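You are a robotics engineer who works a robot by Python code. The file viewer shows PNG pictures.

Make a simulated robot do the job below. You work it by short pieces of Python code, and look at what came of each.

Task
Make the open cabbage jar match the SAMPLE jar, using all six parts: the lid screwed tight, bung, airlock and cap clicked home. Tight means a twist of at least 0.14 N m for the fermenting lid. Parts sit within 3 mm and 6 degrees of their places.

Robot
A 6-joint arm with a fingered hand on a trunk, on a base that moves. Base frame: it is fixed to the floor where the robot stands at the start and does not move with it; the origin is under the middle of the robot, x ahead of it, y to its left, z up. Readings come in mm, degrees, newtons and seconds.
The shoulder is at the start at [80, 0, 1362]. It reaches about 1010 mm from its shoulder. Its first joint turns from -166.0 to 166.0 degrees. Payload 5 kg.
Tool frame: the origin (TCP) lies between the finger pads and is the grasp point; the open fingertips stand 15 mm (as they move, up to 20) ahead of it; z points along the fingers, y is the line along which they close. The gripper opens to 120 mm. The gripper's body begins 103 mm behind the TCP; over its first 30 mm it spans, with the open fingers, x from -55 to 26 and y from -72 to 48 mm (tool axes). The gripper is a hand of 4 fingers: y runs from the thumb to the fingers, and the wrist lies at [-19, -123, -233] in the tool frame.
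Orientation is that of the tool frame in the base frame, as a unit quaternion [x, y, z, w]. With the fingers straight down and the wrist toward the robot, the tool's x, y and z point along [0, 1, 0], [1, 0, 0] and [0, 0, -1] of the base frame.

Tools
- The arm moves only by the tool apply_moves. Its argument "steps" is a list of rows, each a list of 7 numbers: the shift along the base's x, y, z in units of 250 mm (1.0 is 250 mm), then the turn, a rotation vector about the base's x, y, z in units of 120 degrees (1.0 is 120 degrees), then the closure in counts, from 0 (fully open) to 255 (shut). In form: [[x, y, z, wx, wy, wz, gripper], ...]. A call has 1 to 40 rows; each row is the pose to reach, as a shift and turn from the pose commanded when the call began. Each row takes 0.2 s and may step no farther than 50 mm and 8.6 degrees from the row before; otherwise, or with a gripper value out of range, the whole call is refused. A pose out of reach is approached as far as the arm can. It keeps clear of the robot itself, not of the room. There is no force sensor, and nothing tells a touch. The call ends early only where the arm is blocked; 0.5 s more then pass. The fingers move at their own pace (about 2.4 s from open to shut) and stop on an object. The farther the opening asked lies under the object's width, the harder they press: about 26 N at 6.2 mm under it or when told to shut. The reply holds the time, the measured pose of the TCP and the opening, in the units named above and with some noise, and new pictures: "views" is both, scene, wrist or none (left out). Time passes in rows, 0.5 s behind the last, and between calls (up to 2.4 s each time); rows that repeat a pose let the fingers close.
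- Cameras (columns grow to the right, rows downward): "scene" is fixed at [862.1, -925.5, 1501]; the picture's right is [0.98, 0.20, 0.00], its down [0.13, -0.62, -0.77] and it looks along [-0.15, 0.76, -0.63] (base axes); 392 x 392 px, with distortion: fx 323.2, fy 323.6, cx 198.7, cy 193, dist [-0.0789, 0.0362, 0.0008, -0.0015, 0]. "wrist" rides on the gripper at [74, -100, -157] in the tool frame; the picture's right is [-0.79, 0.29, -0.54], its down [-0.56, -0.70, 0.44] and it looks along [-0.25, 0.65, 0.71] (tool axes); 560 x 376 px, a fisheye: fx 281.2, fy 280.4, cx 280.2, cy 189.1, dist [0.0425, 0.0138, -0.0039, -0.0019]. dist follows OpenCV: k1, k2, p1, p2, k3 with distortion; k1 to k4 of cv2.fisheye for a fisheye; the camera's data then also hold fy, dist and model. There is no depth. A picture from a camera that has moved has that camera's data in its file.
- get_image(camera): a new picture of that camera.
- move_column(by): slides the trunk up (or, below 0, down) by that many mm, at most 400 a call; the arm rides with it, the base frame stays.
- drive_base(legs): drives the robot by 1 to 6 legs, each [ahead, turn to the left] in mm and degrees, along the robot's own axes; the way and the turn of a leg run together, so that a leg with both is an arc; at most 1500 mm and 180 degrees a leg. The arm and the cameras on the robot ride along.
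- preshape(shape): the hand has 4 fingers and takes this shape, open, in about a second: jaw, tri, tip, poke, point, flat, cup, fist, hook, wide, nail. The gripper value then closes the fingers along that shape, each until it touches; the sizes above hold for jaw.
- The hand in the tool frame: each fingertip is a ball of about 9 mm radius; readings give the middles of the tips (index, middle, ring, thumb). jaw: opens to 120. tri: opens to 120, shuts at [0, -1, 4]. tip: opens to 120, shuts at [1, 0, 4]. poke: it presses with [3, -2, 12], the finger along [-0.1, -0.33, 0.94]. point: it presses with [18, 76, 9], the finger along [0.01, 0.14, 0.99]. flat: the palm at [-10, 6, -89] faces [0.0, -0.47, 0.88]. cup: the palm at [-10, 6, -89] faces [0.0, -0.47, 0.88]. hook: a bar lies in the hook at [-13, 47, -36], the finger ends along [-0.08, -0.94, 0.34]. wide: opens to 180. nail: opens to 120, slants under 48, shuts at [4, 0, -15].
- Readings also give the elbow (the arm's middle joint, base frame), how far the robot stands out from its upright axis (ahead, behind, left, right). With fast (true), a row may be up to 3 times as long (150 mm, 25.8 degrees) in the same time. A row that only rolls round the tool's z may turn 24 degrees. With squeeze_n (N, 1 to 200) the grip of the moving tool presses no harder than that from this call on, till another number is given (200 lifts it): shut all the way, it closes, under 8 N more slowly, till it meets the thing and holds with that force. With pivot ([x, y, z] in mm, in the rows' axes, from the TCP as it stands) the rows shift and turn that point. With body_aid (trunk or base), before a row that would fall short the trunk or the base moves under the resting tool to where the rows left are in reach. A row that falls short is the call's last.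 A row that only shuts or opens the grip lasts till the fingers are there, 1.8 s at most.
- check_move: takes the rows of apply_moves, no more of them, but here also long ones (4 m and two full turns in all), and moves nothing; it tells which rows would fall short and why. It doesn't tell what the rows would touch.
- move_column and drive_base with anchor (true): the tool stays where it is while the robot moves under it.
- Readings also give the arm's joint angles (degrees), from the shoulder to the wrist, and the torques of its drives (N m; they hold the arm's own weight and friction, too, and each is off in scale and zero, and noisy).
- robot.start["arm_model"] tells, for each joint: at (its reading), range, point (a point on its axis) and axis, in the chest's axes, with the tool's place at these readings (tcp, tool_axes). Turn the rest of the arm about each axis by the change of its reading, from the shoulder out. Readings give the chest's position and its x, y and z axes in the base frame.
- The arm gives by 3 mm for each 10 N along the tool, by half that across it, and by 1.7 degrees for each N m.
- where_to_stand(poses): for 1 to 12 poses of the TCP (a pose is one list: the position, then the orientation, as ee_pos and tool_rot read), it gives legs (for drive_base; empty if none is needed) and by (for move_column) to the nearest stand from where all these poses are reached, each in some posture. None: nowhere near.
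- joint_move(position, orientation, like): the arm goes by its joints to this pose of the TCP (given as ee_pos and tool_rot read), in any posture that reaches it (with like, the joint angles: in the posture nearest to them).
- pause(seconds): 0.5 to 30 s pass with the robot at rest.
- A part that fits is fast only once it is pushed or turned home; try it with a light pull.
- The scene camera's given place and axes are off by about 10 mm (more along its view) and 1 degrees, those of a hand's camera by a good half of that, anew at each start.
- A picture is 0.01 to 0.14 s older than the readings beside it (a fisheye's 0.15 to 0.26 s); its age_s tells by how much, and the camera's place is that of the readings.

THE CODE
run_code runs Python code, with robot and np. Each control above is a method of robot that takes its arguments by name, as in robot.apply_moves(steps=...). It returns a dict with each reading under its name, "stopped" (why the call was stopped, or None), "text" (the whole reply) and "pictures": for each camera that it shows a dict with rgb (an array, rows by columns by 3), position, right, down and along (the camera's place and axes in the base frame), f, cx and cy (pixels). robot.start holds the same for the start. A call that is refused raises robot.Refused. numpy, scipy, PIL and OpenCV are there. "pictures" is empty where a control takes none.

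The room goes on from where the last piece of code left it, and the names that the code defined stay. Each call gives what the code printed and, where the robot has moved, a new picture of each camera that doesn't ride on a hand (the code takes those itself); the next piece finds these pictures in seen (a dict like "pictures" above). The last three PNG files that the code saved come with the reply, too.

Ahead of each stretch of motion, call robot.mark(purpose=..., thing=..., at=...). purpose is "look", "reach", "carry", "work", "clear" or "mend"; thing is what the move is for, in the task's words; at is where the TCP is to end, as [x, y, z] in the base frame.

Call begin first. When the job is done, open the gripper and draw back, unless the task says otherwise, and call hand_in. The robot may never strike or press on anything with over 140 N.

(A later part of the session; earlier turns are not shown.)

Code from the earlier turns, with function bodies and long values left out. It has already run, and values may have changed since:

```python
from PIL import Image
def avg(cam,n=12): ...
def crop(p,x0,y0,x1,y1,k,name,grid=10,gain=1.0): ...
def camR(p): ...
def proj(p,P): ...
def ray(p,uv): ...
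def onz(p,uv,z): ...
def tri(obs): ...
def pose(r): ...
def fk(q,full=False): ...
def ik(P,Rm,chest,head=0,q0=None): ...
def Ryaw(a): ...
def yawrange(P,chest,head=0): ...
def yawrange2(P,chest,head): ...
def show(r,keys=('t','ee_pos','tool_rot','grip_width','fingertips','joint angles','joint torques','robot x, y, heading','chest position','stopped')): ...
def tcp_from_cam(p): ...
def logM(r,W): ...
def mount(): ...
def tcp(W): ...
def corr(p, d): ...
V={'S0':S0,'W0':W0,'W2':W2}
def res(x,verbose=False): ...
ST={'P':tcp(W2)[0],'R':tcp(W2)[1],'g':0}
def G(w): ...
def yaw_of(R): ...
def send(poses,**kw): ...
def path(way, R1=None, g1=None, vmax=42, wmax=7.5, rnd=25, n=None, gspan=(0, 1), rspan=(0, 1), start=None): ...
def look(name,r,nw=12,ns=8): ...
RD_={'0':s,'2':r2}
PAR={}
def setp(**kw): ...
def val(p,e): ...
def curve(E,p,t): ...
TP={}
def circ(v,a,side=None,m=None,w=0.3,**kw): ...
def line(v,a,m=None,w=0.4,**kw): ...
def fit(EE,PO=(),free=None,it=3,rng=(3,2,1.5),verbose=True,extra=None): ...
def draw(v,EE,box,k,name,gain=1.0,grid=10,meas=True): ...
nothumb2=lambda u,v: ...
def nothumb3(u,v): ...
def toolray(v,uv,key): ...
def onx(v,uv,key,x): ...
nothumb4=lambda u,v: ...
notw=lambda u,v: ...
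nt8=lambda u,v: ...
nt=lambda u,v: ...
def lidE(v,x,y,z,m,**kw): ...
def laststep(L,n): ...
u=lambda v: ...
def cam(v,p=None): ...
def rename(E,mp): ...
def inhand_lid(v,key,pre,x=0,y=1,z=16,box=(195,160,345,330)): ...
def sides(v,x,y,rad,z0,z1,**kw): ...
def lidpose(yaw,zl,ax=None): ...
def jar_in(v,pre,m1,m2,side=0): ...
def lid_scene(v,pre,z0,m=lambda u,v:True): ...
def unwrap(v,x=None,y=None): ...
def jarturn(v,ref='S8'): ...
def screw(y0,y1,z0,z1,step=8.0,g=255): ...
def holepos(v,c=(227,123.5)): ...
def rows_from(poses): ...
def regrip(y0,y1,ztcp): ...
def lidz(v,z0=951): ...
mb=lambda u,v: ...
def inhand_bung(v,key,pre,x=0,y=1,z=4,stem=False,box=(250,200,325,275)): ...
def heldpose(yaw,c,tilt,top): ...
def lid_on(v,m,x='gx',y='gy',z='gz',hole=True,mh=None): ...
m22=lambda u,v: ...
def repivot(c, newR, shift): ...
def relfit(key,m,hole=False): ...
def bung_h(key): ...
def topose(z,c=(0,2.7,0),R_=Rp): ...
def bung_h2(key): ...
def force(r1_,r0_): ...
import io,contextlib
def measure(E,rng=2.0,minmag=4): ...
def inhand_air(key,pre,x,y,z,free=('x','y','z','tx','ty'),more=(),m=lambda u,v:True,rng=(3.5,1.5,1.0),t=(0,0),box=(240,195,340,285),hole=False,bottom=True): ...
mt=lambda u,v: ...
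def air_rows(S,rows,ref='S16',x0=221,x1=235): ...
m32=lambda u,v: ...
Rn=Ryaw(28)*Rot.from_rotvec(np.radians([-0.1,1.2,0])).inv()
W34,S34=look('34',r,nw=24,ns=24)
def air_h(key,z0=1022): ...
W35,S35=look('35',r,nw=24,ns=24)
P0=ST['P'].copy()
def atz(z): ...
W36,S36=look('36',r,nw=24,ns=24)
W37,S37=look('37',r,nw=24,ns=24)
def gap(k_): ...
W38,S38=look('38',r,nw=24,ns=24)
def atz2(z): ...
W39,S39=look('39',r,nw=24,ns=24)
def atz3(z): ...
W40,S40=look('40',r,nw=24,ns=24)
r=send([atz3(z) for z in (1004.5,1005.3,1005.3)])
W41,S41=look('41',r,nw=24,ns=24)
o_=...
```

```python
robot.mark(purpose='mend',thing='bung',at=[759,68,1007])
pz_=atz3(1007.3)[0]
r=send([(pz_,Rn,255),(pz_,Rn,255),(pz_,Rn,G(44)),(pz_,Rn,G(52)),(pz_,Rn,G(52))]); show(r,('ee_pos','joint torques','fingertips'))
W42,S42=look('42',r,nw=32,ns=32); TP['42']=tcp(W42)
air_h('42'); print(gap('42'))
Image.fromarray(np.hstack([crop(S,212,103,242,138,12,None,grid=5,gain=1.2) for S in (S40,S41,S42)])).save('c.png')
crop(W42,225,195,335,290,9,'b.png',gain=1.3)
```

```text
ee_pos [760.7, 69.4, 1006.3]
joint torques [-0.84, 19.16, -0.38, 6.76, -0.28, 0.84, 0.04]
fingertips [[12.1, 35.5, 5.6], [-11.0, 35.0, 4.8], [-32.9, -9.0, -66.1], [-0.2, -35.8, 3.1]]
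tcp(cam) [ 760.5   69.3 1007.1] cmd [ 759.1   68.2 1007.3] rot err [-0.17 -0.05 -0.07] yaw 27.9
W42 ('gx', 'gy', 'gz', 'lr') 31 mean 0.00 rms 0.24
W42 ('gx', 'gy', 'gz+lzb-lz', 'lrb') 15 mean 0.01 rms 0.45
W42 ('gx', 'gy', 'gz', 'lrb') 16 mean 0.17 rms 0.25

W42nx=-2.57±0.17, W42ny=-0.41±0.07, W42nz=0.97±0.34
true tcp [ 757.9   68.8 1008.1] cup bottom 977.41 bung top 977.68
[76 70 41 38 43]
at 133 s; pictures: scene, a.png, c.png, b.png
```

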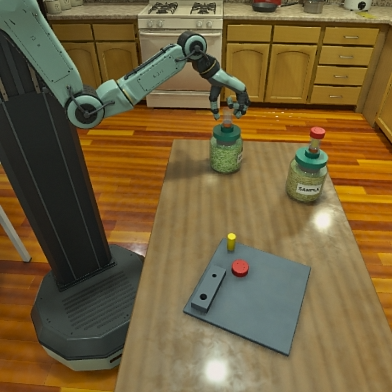

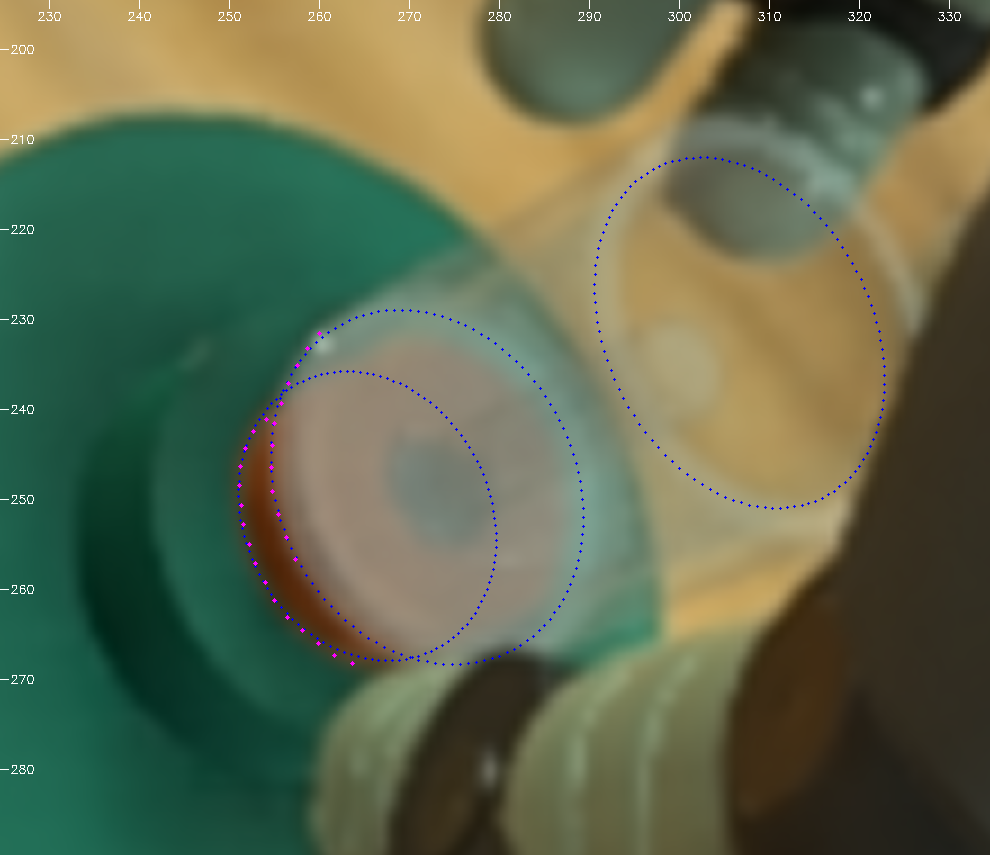

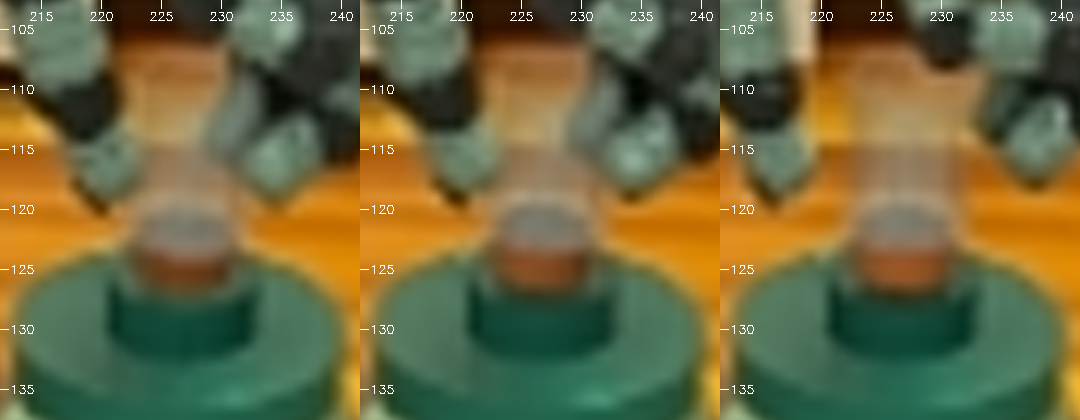

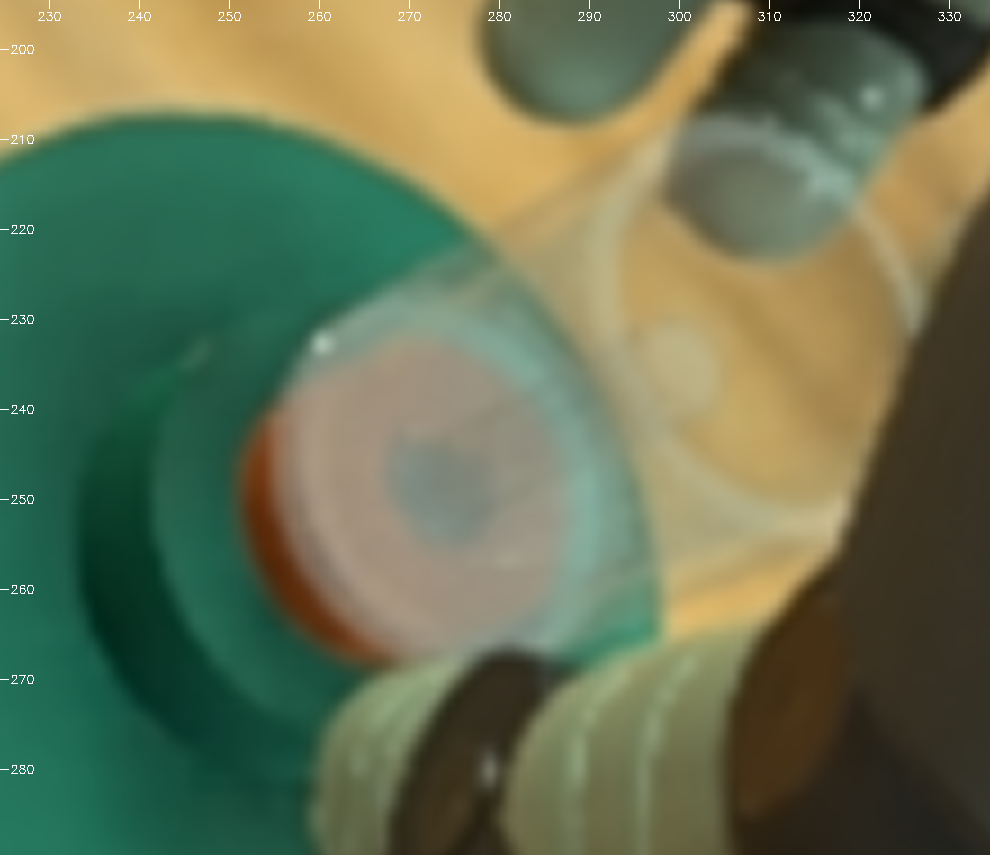

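```python
Rp=Ryaw(28)
Q0=np.array([759.5,67.7])
def atz4(z,g=255):
    d=max(0,1005.5-z); return (np.array([Q0[0]-0.05*d,Q0[1]-0.025*d,z]),Rp,g)
pp=[atz4(1007,G(44)),atz4(1007),atz4(1007),atz4(1007)]
r=send(pp,squeeze_n=24); r_free=r; show(r,('ee_pos','joint torques','fingertips'))
r=send([atz4(z) for z in (1004,1000,996,992,988.5,988.5)]); show(r,('ee_pos','joint torques','fingertips')); print('force',force(r,RD_['33']))
W43,S43=look('43',r,nw=8,ns=24); TP['43']=tcp(W43); print(gap('43'))
r=send([atz4(995),atz4(1000.5),atz4(1002),atz4(1002,G(44)),atz4(1002,G(54))]+path([(Q0[0],Q0[1],1045)],g1=G(54),n=4,start=atz4(1002,G(54)))+[(np.r_[Q0,1045],Rp,G(54))]); show(r,('ee_pos','joint torques','fingertips'))
W44,S44=look('44',r,nw=32,ns=32); TP['44']=tcp(W44); print(gap('44'))
Image.fromarray(np.hstack([crop(S,212,103,242,138,12,None,grid=5,gain=1.2) for S in (S42,S43,S44)])).save('c.png')
crop(W44,195,205,315,310,9,'b.png',gain=1.3)
```

```text
ee_pos [760.4, 66.5, 1005.7]
joint torques [-0.31, 19.31, -0.31, 7.23, -0.16, 0.79, -0.14]
fingertips [[10.4, 22.6, 3.7], [-11.5, 22.7, 4.0], [-33.1, -7.7, -72.1], [1.2, -23.1, 2.8]]
ee_pos [759.2, 67.9, 1001.9]
joint torques [-0.88, 7.22, 0.13, -3.29, 0.04, -1.52, -0.21]
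fingertips [[10.4, 22.6, 3.7], [-11.0, 21.9, 4.0], [-32.9, -5.5, -77.4], [1.2, -23.1, 2.8]]
force [-2.9 -2.7 25. ]
tcp(cam) [ 759.4   68.5 1002. ] cmd [758.6  67.3 988.5] rot err [ 0.36 -0.64 -0.2 ] yaw 27.8
[61 60 57 49 43]
ee_pos [759.4, 66.1, 1044.8]
joint torques [-0.31, 20.08, -0.18, 6.49, -0.24, 0.79, -0.12]
fingertips [[11.3, 35.9, 4.8], [-11.4, 36.3, 3.9], [-32.8, -9.6, -65.4], [1.0, -36.9, 3.9]]
tcp(cam) [ 758.5   68.  1046. ] cmd [ 759.5   67.7 1045. ] rot err [-0.14  0.05 -0.13] yaw 27.9
[58 58 59 52 42]
at 140 s; pictures: scene, c.png, b.png
```

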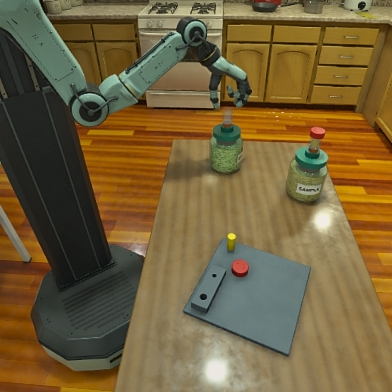

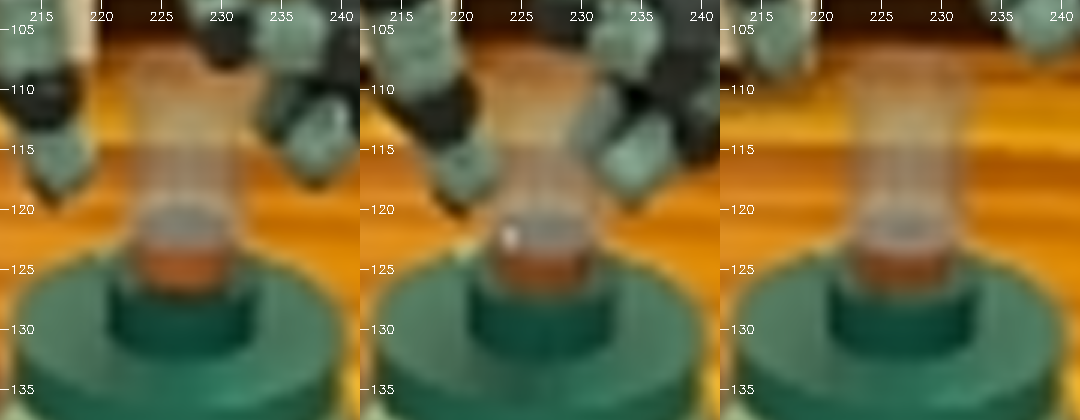

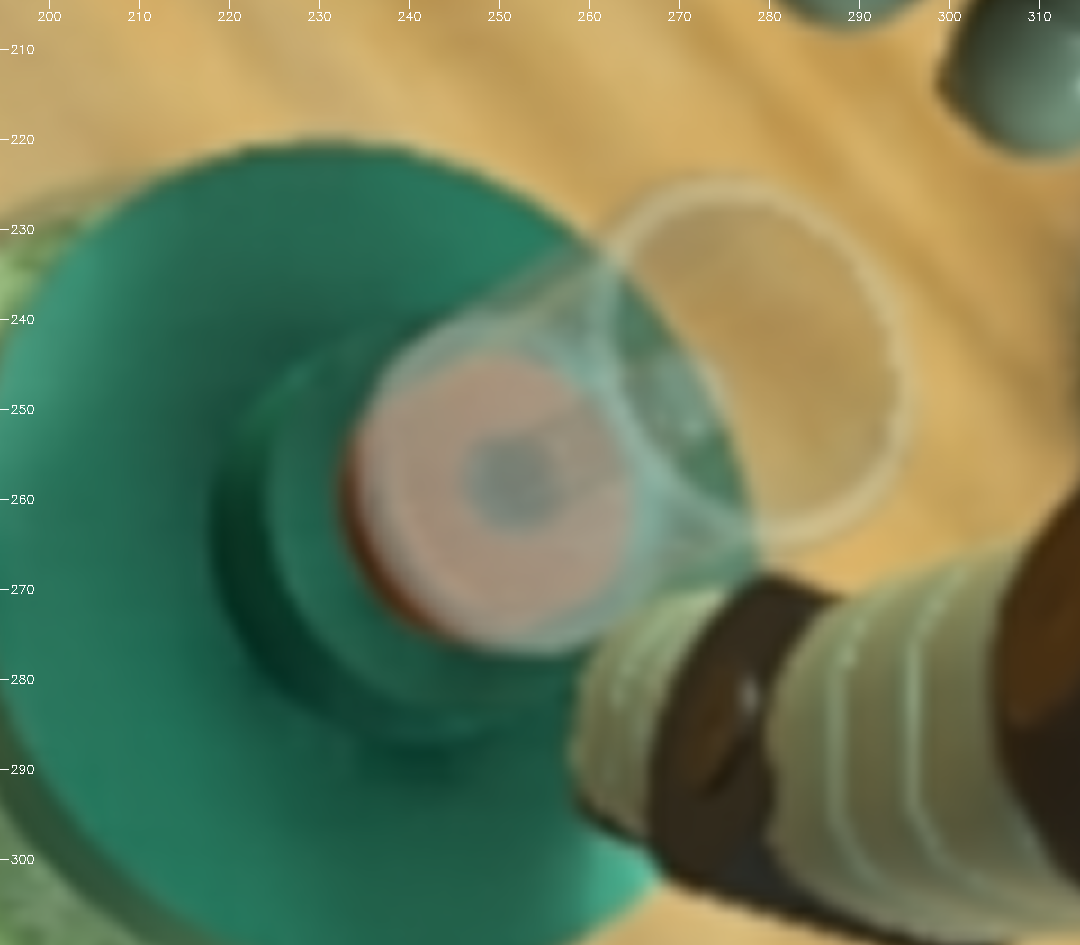

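```python
import inspect
print(ST)
print(PAR)
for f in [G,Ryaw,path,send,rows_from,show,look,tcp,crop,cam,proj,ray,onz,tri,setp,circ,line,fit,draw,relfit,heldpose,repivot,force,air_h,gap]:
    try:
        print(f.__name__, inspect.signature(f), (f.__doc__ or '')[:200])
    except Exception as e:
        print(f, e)
print(list(V.keys()))
S=robot.get_image(camera='scene')['pictures']['scene']
from PIL import Image
Image.fromarray(S['rgb']).resize((1176,1176),Image.BICUBIC).save('s_now.png')
W=robot.get_image(camera='wrist')['pictures']['wrist']
Image.fromarray(W['rgb']).resize((1120,752),Image.BICUBIC).save('w_now.png')
```

```text
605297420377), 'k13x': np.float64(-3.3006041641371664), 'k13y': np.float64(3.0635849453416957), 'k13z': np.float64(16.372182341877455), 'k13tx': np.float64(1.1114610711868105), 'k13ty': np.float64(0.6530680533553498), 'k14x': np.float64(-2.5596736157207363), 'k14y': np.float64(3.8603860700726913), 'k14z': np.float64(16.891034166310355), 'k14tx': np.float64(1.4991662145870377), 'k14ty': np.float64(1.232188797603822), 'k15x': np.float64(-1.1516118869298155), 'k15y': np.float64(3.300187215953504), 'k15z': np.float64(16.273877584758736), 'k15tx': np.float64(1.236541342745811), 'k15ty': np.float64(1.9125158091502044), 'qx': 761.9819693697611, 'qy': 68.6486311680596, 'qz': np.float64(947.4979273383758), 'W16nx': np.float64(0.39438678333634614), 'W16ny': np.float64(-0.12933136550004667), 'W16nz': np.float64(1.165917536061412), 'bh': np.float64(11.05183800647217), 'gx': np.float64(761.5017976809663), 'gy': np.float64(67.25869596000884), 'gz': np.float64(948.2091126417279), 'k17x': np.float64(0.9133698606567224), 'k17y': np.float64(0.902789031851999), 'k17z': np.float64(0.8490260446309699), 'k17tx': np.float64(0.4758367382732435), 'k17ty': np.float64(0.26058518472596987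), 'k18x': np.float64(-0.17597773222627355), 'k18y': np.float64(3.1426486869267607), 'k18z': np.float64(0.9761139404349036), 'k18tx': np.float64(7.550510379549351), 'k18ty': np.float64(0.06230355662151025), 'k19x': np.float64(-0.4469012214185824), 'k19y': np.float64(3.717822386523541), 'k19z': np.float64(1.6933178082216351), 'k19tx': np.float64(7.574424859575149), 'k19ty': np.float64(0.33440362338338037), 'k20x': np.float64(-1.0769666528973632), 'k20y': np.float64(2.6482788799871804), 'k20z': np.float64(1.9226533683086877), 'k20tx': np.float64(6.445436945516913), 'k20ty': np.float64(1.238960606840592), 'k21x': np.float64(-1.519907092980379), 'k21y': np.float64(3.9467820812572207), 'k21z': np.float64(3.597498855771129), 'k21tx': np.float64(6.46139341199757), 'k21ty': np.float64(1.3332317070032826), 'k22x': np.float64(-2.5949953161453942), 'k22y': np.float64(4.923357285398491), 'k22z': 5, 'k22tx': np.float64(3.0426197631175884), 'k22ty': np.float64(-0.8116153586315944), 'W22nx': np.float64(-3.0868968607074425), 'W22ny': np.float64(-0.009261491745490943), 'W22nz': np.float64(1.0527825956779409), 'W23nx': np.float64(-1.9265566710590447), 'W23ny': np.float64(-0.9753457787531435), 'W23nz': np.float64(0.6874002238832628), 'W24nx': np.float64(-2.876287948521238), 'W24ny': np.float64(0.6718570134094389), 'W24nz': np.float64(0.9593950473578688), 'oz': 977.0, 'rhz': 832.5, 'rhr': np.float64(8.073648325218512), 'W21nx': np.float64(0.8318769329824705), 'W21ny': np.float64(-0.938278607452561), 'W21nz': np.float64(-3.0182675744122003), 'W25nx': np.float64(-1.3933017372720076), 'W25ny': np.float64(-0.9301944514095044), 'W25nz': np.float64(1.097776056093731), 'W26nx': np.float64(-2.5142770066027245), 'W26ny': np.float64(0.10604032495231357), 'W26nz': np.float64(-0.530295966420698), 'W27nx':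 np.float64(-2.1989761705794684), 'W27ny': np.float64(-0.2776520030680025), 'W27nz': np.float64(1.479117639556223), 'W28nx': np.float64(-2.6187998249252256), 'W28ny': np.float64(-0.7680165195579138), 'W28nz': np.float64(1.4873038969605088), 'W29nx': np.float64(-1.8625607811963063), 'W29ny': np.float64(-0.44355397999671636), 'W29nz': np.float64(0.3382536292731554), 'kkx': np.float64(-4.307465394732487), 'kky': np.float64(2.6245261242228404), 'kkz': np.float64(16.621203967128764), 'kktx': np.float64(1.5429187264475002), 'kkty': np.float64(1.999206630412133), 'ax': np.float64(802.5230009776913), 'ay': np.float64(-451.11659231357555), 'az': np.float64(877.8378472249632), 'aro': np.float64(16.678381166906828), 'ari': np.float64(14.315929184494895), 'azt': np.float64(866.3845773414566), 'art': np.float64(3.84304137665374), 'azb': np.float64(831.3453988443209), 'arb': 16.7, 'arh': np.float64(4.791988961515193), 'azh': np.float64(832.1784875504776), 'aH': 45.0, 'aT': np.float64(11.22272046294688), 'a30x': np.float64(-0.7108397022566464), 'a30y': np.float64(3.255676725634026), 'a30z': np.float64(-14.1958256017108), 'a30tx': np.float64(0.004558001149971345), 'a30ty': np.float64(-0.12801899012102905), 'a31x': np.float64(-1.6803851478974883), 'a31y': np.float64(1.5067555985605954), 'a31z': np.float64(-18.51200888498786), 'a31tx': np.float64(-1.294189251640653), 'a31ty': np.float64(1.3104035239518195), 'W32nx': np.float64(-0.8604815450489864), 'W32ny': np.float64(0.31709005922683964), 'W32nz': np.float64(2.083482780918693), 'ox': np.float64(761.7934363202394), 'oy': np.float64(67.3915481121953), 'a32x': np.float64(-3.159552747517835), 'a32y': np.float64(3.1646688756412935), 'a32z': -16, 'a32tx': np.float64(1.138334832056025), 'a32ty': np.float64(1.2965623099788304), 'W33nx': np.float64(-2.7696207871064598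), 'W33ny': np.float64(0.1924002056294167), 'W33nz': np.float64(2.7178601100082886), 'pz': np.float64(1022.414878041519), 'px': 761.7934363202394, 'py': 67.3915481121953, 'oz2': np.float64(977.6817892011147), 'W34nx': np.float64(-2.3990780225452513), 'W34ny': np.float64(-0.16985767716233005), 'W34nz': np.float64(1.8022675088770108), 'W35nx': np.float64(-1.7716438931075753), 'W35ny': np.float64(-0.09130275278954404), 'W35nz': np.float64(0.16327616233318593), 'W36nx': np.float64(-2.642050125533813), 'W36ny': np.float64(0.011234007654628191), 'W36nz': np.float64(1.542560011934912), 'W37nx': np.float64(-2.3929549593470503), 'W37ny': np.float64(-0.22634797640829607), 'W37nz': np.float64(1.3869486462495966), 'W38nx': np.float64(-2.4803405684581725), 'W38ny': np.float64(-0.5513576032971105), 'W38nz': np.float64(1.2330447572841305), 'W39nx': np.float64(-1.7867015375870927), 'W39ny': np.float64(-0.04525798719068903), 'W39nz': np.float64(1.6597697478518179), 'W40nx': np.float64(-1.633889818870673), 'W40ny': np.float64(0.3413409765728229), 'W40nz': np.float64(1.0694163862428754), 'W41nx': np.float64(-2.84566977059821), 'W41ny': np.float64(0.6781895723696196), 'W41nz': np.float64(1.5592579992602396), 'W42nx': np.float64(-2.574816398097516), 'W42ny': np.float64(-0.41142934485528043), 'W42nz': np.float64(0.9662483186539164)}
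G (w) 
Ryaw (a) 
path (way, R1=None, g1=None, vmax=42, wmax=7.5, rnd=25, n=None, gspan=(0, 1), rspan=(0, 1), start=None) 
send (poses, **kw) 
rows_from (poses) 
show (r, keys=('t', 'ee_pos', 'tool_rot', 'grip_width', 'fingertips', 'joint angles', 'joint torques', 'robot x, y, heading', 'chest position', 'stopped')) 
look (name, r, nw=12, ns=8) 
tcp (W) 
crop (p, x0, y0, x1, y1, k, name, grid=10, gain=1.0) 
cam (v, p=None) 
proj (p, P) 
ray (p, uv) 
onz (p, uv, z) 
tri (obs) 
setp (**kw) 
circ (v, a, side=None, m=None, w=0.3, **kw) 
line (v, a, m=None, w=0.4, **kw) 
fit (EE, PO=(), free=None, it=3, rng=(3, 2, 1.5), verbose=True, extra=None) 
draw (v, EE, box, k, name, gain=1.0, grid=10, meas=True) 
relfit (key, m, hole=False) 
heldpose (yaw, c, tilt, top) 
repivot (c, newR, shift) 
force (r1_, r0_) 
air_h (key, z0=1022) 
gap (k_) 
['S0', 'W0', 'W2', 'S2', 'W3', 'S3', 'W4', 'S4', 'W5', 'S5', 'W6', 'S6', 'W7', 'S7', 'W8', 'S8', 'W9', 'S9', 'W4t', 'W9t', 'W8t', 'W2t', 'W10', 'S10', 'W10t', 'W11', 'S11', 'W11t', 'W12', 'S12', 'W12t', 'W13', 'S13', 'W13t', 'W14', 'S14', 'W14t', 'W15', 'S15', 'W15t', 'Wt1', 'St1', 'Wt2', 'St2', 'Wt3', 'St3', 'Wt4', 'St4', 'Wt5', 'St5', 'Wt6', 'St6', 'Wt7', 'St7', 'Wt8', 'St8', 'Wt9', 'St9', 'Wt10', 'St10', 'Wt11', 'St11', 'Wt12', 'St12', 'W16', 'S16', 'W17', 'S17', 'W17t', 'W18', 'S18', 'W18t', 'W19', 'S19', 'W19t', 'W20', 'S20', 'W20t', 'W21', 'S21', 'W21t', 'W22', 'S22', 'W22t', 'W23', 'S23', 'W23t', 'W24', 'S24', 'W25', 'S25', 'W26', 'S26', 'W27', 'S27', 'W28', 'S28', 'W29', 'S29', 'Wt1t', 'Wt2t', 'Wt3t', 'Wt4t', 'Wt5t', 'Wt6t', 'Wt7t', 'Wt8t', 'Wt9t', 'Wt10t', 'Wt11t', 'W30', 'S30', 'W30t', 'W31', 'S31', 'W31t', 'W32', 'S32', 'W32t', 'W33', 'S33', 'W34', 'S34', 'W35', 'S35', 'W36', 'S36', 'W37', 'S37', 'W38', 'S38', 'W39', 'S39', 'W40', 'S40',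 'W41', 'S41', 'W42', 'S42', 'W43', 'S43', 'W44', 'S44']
at 140 s; pictures: s_now.png, w_now.png
```

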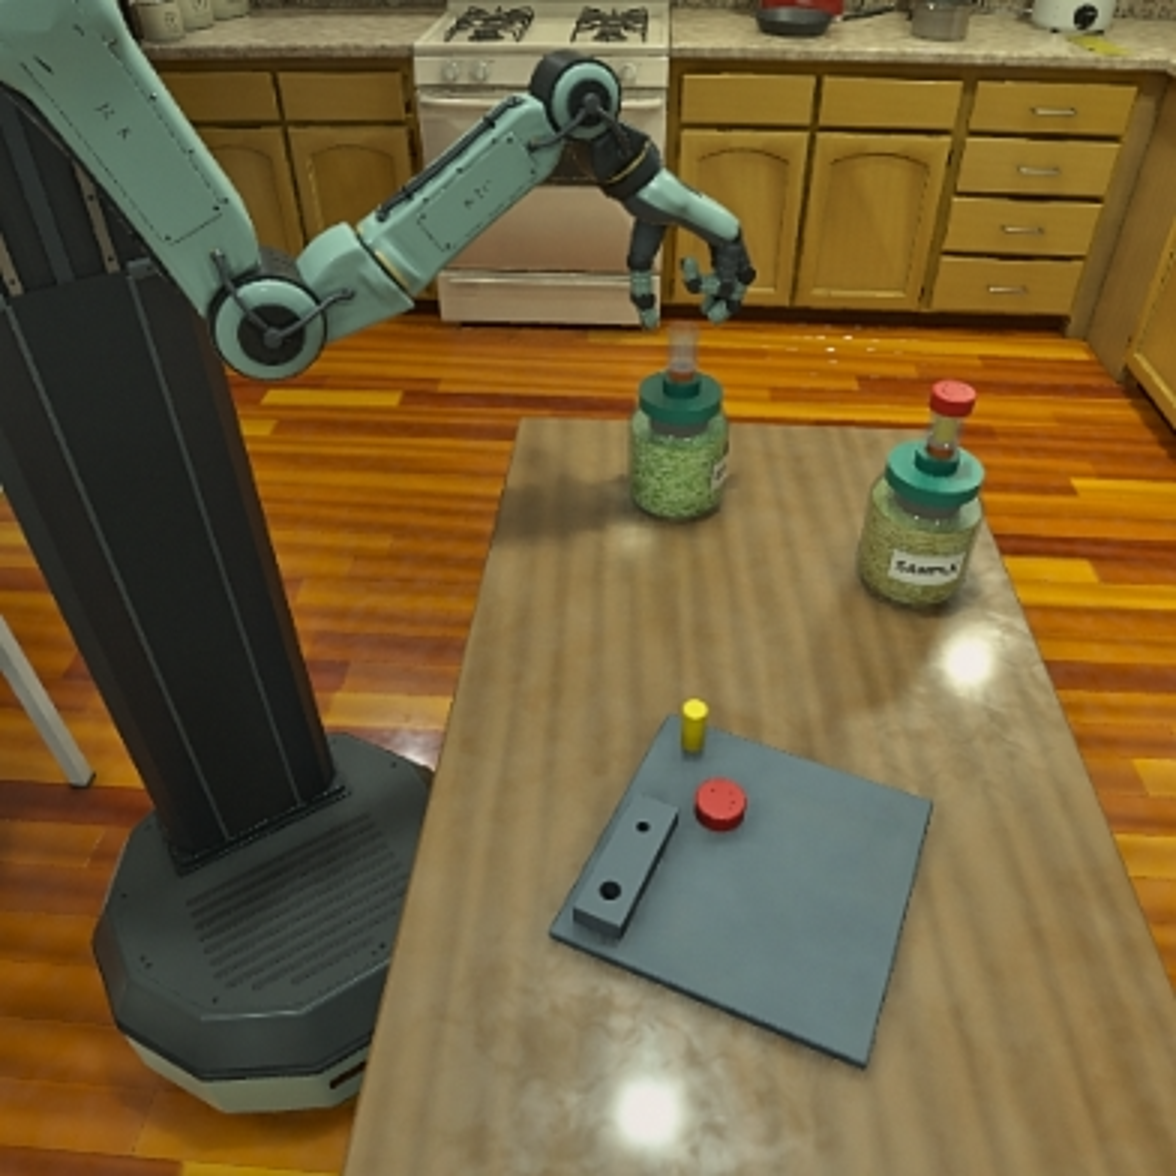

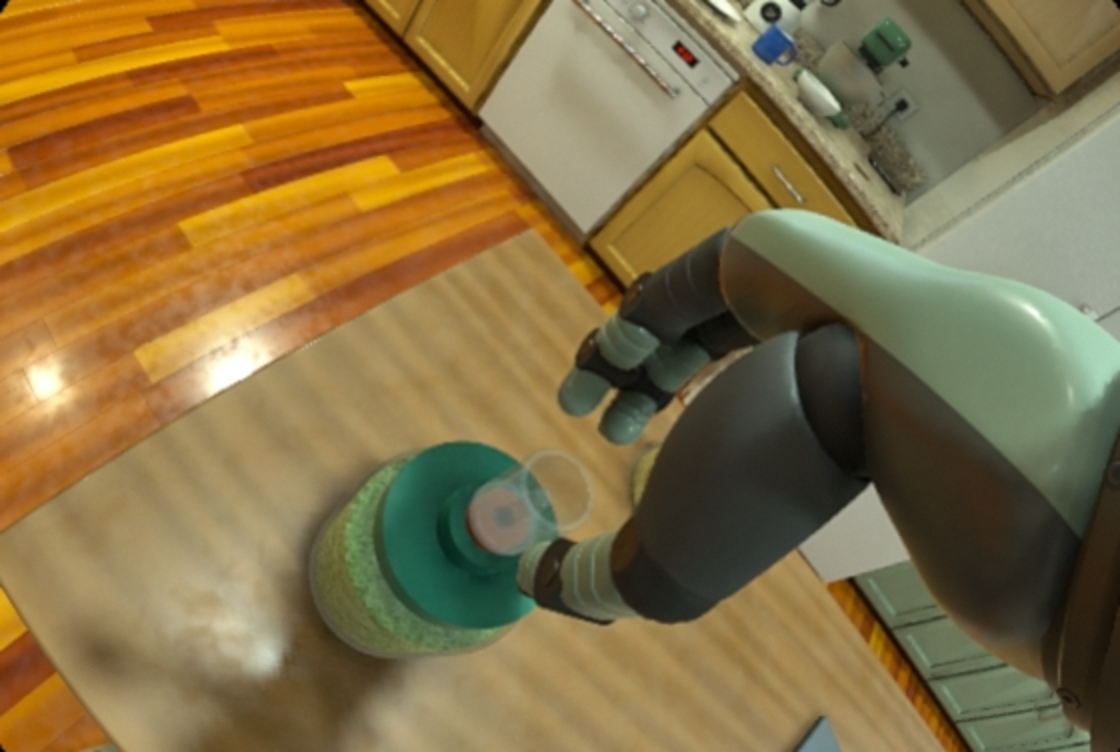

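```python
print(ST)
print({k:round(float(PAR[k]),2) for k in PAR if k in ('cx','cy','cz','cr','fx','fy','fz','fr','ari','aro','aH','gx','gy','gz','ox','oy')})
print([k for k in PAR if k.startswith('f') or k.startswith('c') or k.startswith('s')])
best=[]
for k in V:
    if k.startswith('W') and not k.endswith('t'):
        p=V[k]
        try:
            uv=proj(p,np.array([[830.3,-334.8,835]]))[0] if np.ndim(proj(p,np.array([[830.3,-334.8,835]])))>1 else proj(p,np.array([830.3,-334.8,835]))
            d=np.linalg.norm(np.array(p['position'])-[830.3,-334.8,835])
            uv2=np.ravel(proj(p,np.array([[1040.6,-39,1000]])))
            d2=np.linalg.norm(np.array(p['position'])-[1040.6,-39,1000])
            print(k,np.round(uv),round(d),np.round(uv2),round(d2))
        except Exception as e:
            print(k,e)
crop(V['S44'],295,115,340,170,18,'c1.png',grid=10)
```

```text
{'P': array([ 759.5,   67.7, 1045. ]), 'R': Rotation.from_matrix(array([[-0.46947156,  0.88294759,  0.        ],
                            [ 0.88294759,  0.46947156,  0.        ],
                            [ 0.        ,  0.        , -1.        ]])), 'g': 140.25}
{'cx': 862.67, 'cy': -406.97, 'cz': 828.1, 'fx': 830.32, 'fy': -334.82, 'fz': 855.79, 'cr': 21.17, 'fr': 10.89, 'gx': 761.5, 'gy': 67.26, 'gz': 948.21, 'aro': 16.68, 'ari': 14.32, 'aH': 45.0, 'ox': 761.79, 'oy': 67.39}
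['cx', 'cy', 'cz', 'fx', 'fy', 'fz', 'cr', 'fr', 'sx', 'sy', 'szl', 'szb', 'szc', 'szcab']
W0 [419. 329.] 898 [410. 197.] 714
W2 [135. 363.] 464 [-138.  208.] 428
W3 [143. 391.] 223 [ -18. -119.] 320
W4 [156. 399.] 186 [  -0. -162.] 315
W5 [161. 412.] 171 [   4. -179.] 312
W6 [409. 398.] 581 [422. 171.] 449
W7 [439. 398.] 552 [456. 151.] 435
W8 [406. 398.] 586 [419. 173.] 453
W9 [-33. 305.] 213 [ -78. -127.] 432
W10 [-53. 306.] 188 [ -70. -143.] 429
W11 [-121.  382.] 423 [286. 628.] 293
W12 [-137.  378.] 404 [305. 642.] 280
W13 [388. 205.] 612 [300.  23.] 406
W14 [291.  91.] 589 [126. -37.] 326
W15 [-139.  378.] 402 [307. 644.] 279
Wt1 [196. 613.] 451 [487. 406.] 390
Wt2 [328. 558.] 497 [485. 305.] 424
Wt3 [398. 463.] 541 [460. 214.] 442
Wt4 [422. 365.] 577 [418. 136.] 445
Wt5 [414. 274.] 602 [363.  69.] 431
Wt6 [383. 195.] 610 [291.  14.] 402
Wt7 [334. 126.] 604 [200. -26.] 361
Wt8 [163. 615.] 443 [486. 430.] 381
Wt9 [304. 576.] 485 [491. 326.] 416
Wt10 [388. 487.] 531 [471. 235.] 438
Wt11 [421. 389.] 571 [432. 156.] 446
Wt12 [420. 299.] 598 [382.  88.] 437
W16 [ 67. 124.] 241 [  18. -165.] 506
W17 [ 66. 109.] 225 [  23. -178.] 504
W18 [ 65. 107.] 225 [  24. -178.] 505
W19 [ 68. 110.] 226 [  23. -177.] 504
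W20 [ 67. 114.] 229 [  21. -174.] 504
W21 [ 69. 131.] 247 [  17. -159.] 506
W22 [392. 454.] 559 [424. 215.] 460
W23 [398. 452.] 556 [431. 211.] 459
W24 [403. 452.] 548 [436. 207.] 455
W25 [403. 451.] 550 [437. 208.] 456
W26 [400. 451.] 552 [434. 208.] 456
W27 [395. 443.] 561 [442. 206.] 450
W28 [398. 446.] 559 [442. 207.] 449
W29 [391. 443.] 565 [437. 208.] 452
W30 [137. 167.] 215 [  46. -168.] 449
W31 [135. 170.] 215 [  45. -168.] 448
W32 [372. 438.] 586 [421. 216.] 463
W33 [379. 442.] 575 [429. 214.] 458
W34 [385. 443.] 569 [433. 211.] 455
W35 [381. 441.] 573 [430. 212.] 456
W36 [385. 444.] 568 [433. 212.] 454
W37 [384. 443.] 570 [434. 211.] 454
W38 [382. 443.] 572 [432. 213.] 455
W39 [387. 445.] 567 [434. 212.] 455
W40 [384. 443.] 569 [434. 211.] 454
W41 [383. 443.] 569 [433. 211.] 454
W42 [382. 443.] 571 [432. 212.] 455
W43 [392. 445.] 565 [436. 209.] 453
W44 [370. 439.] 593 [414. 220.] 470
at 140 s; pictures: c1.png
```

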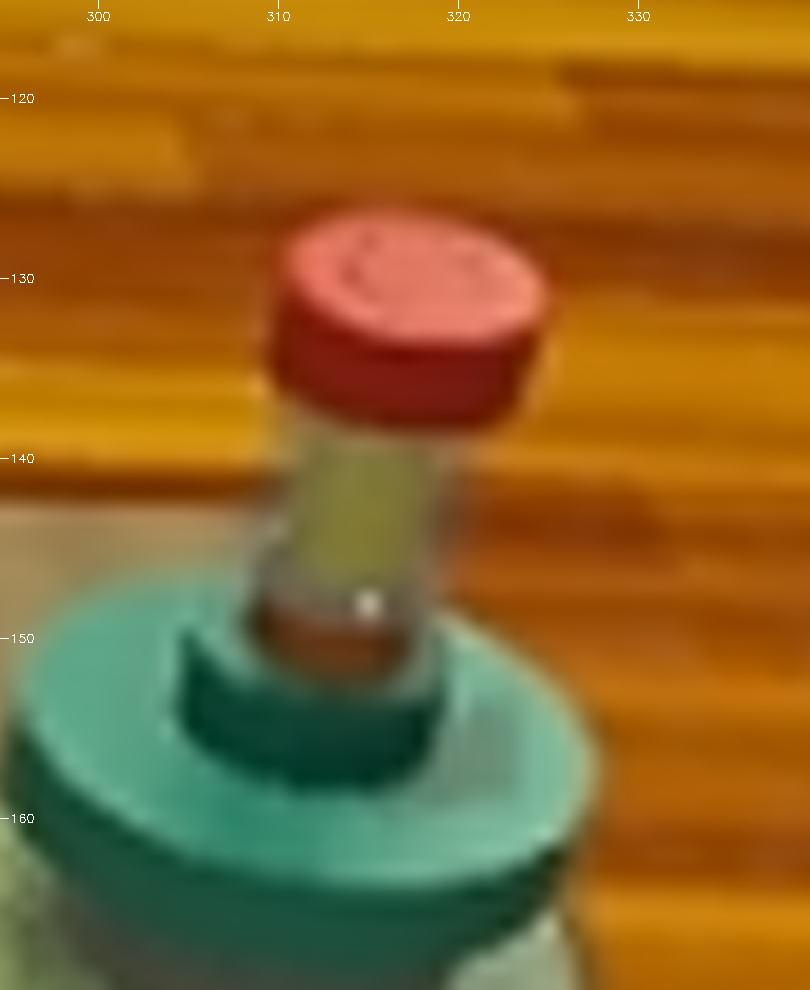

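```python
crop(V['W31'],90,120,200,230,9,'c1.png',grid=10)
crop(V['W16'],20,70,130,200,8,'c2.png',grid=10)
crop(V['S44'],215,225,260,285,16,'c3.png',grid=10)
print(TP.get('31'),TP.get('16'))
```

```text
(array([ 800.54973781, -448.24966995,  862.12751976]), Rotation.from_matrix(array([[ 2.40153305e-01,  9.70734973e-01, -4.75110787e-05],
                            [ 9.70734282e-01, -2.40153192e-01, -1.18211812e-03],
                            [-1.15893334e-03,  2.37768940e-04, -9.99999300e-01]]))) (array([ 785.64865825, -513.99016105,  867.02695022]), Rotation.from_matrix(array([[ 2.37068680e-01,  9.71471832e-01, -6.39690060e-03],
                            [ 9.71492730e-01, -2.37067309e-01,  9.82592624e-04],
                            [-5.61934957e-04, -6.44748437e-03, -9.99979057e-01]])))
at 140 s; pictures: c1.png, c2.png, c3.png
```

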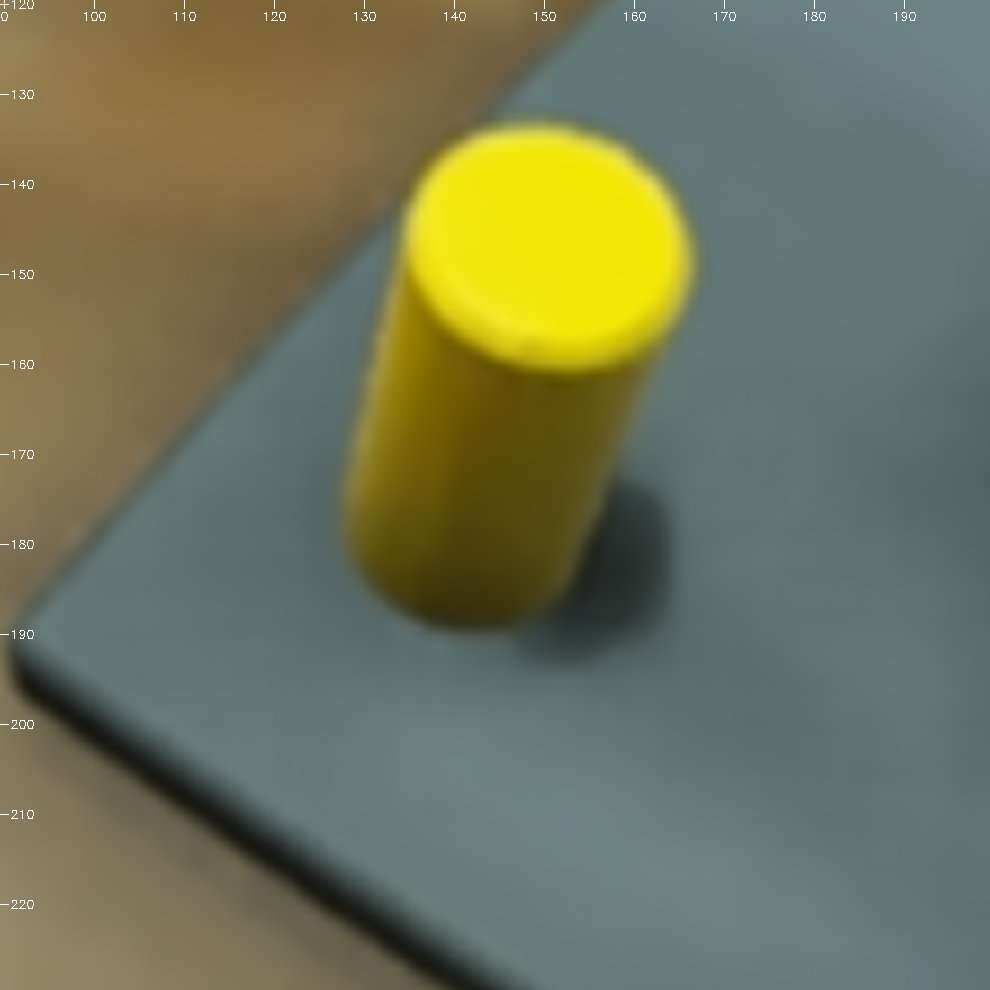

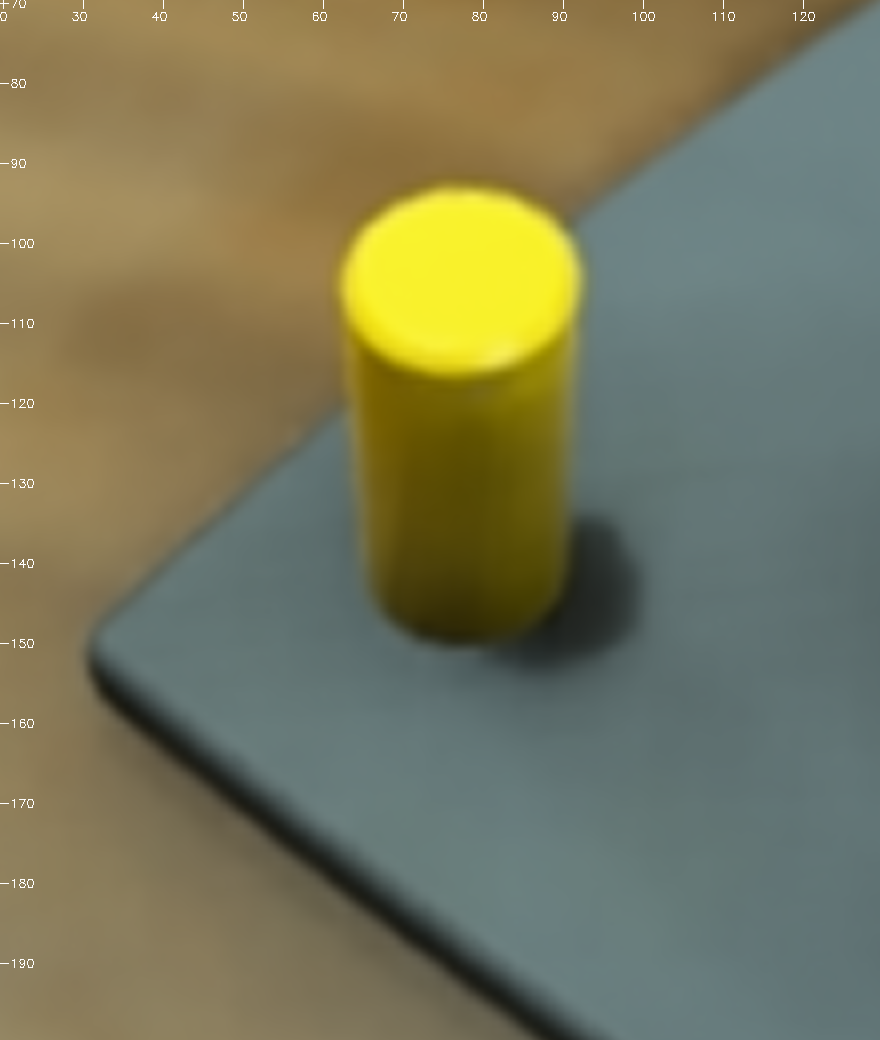

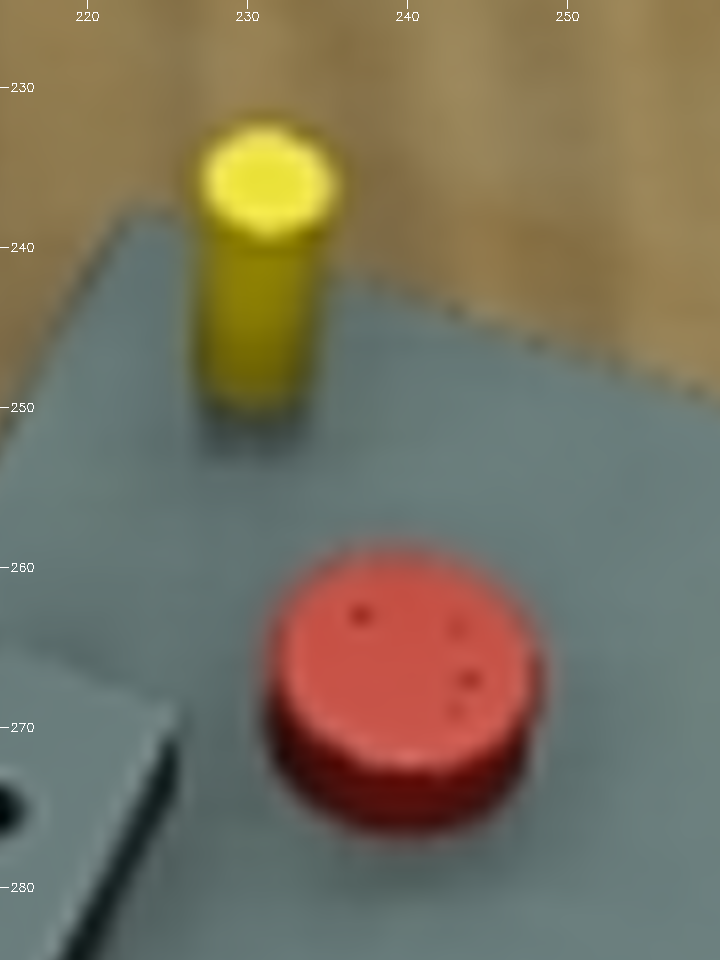

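```python
setp(fzb=809.0, frb=10.9)
for v in ['W30','W31','W16','W17']:
    for a in 'xyz': setp(**{v+'n'+a:(0,1.5)})
E=[]
for v in ['W30','W31','W16','W17']:
    E+=[circ(v,('fx','fy','fz','fr'),side='far',w=.3), circ(v,('fx','fy','fz-1.2','frb'),side='near',w=.4), circ(v,('fx','fy','fzb','frb'),side='near',w=.3)]
E+=[circ('S44',('fx','fy','fz','fr'),w=.25),circ('S44',('fx','fy','fzb','frb'),side='near',w=.3)]
fit(E,free=['fx','fy','fz','fr','fzb','frb']+[v+'n'+a for v in ['W30','W31','W16','W17'] for a in 'xyz'],verbose=2,rng=(4,2,1.5))
draw('W31',E,(110,120,190,205),10,'c1.png')
draw('W16',E,(45,80,115,160),10,'c2.png')
draw('S44',E,(218,226,245,260),24,'c3.png')
```

```text
W30 ('fx', 'fy', 'fz', 'fr') 23 mean 0.01 rms 0.18
W30 ('fx', 'fy', 'fz-1.2', 'frb') 20 mean 0.00 rms 0.24
W30 ('fx', 'fy', 'fzb', 'frb') 17 mean -0.00 rms 0.22
W31 ('fx', 'fy', 'fz', 'fr') 23 mean -0.00 rms 0.15
W31 ('fx', 'fy', 'fz-1.2', 'frb') 20 mean 0.00 rms 0.26
W31 ('fx', 'fy', 'fzb', 'frb') 17 mean 0.06 rms 0.26
W16 ('fx', 'fy', 'fz', 'fr') 22 mean -0.01 rms 0.14
W16 ('fx', 'fy', 'fz-1.2', 'frb') 17 mean -0.06 rms 0.27
W16 ('fx', 'fy', 'fzb', 'frb') 16 mean 0.02 rms 0.13
W17 ('fx', 'fy', 'fz', 'fr') 22 mean -0.02 rms 0.15
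W17 ('fx', 'fy', 'fz-1.2', 'frb') 19 mean -0.08 rms 0.24
W17 ('fx', 'fy', 'fzb', 'frb') 17 mean 0.05 rms 0.14
S44 ('fx', 'fy', 'fz', 'fr') 12 mean -0.00 rms 0.13
S44 ('fx', 'fy', 'fzb', 'frb') 5 mean 0.32 rms 0.65

fx=829.87±0.30, fy=-334.94±0.83, fz=855.95±0.95, fr=10.70±0.08, fzb=810.78±1.11, frb=10.63±0.09, W30nx=0.94±0.75, W30ny=-0.66±0.79, W30nz=3.57±1.08, W31nx=-0.88±0.74, W31ny=0.21±0.79, W31nz=-1.40±1.04, W16nx=0.21±0.80, W16ny=1.02±0.73, W16nz=2.11±1.07, W17nx=-0.82±0.81, W17ny=0.03±0.72, W17nz=-1.58±0.97
at 140 s; pictures: c1.png, c2.png, c3.png
```

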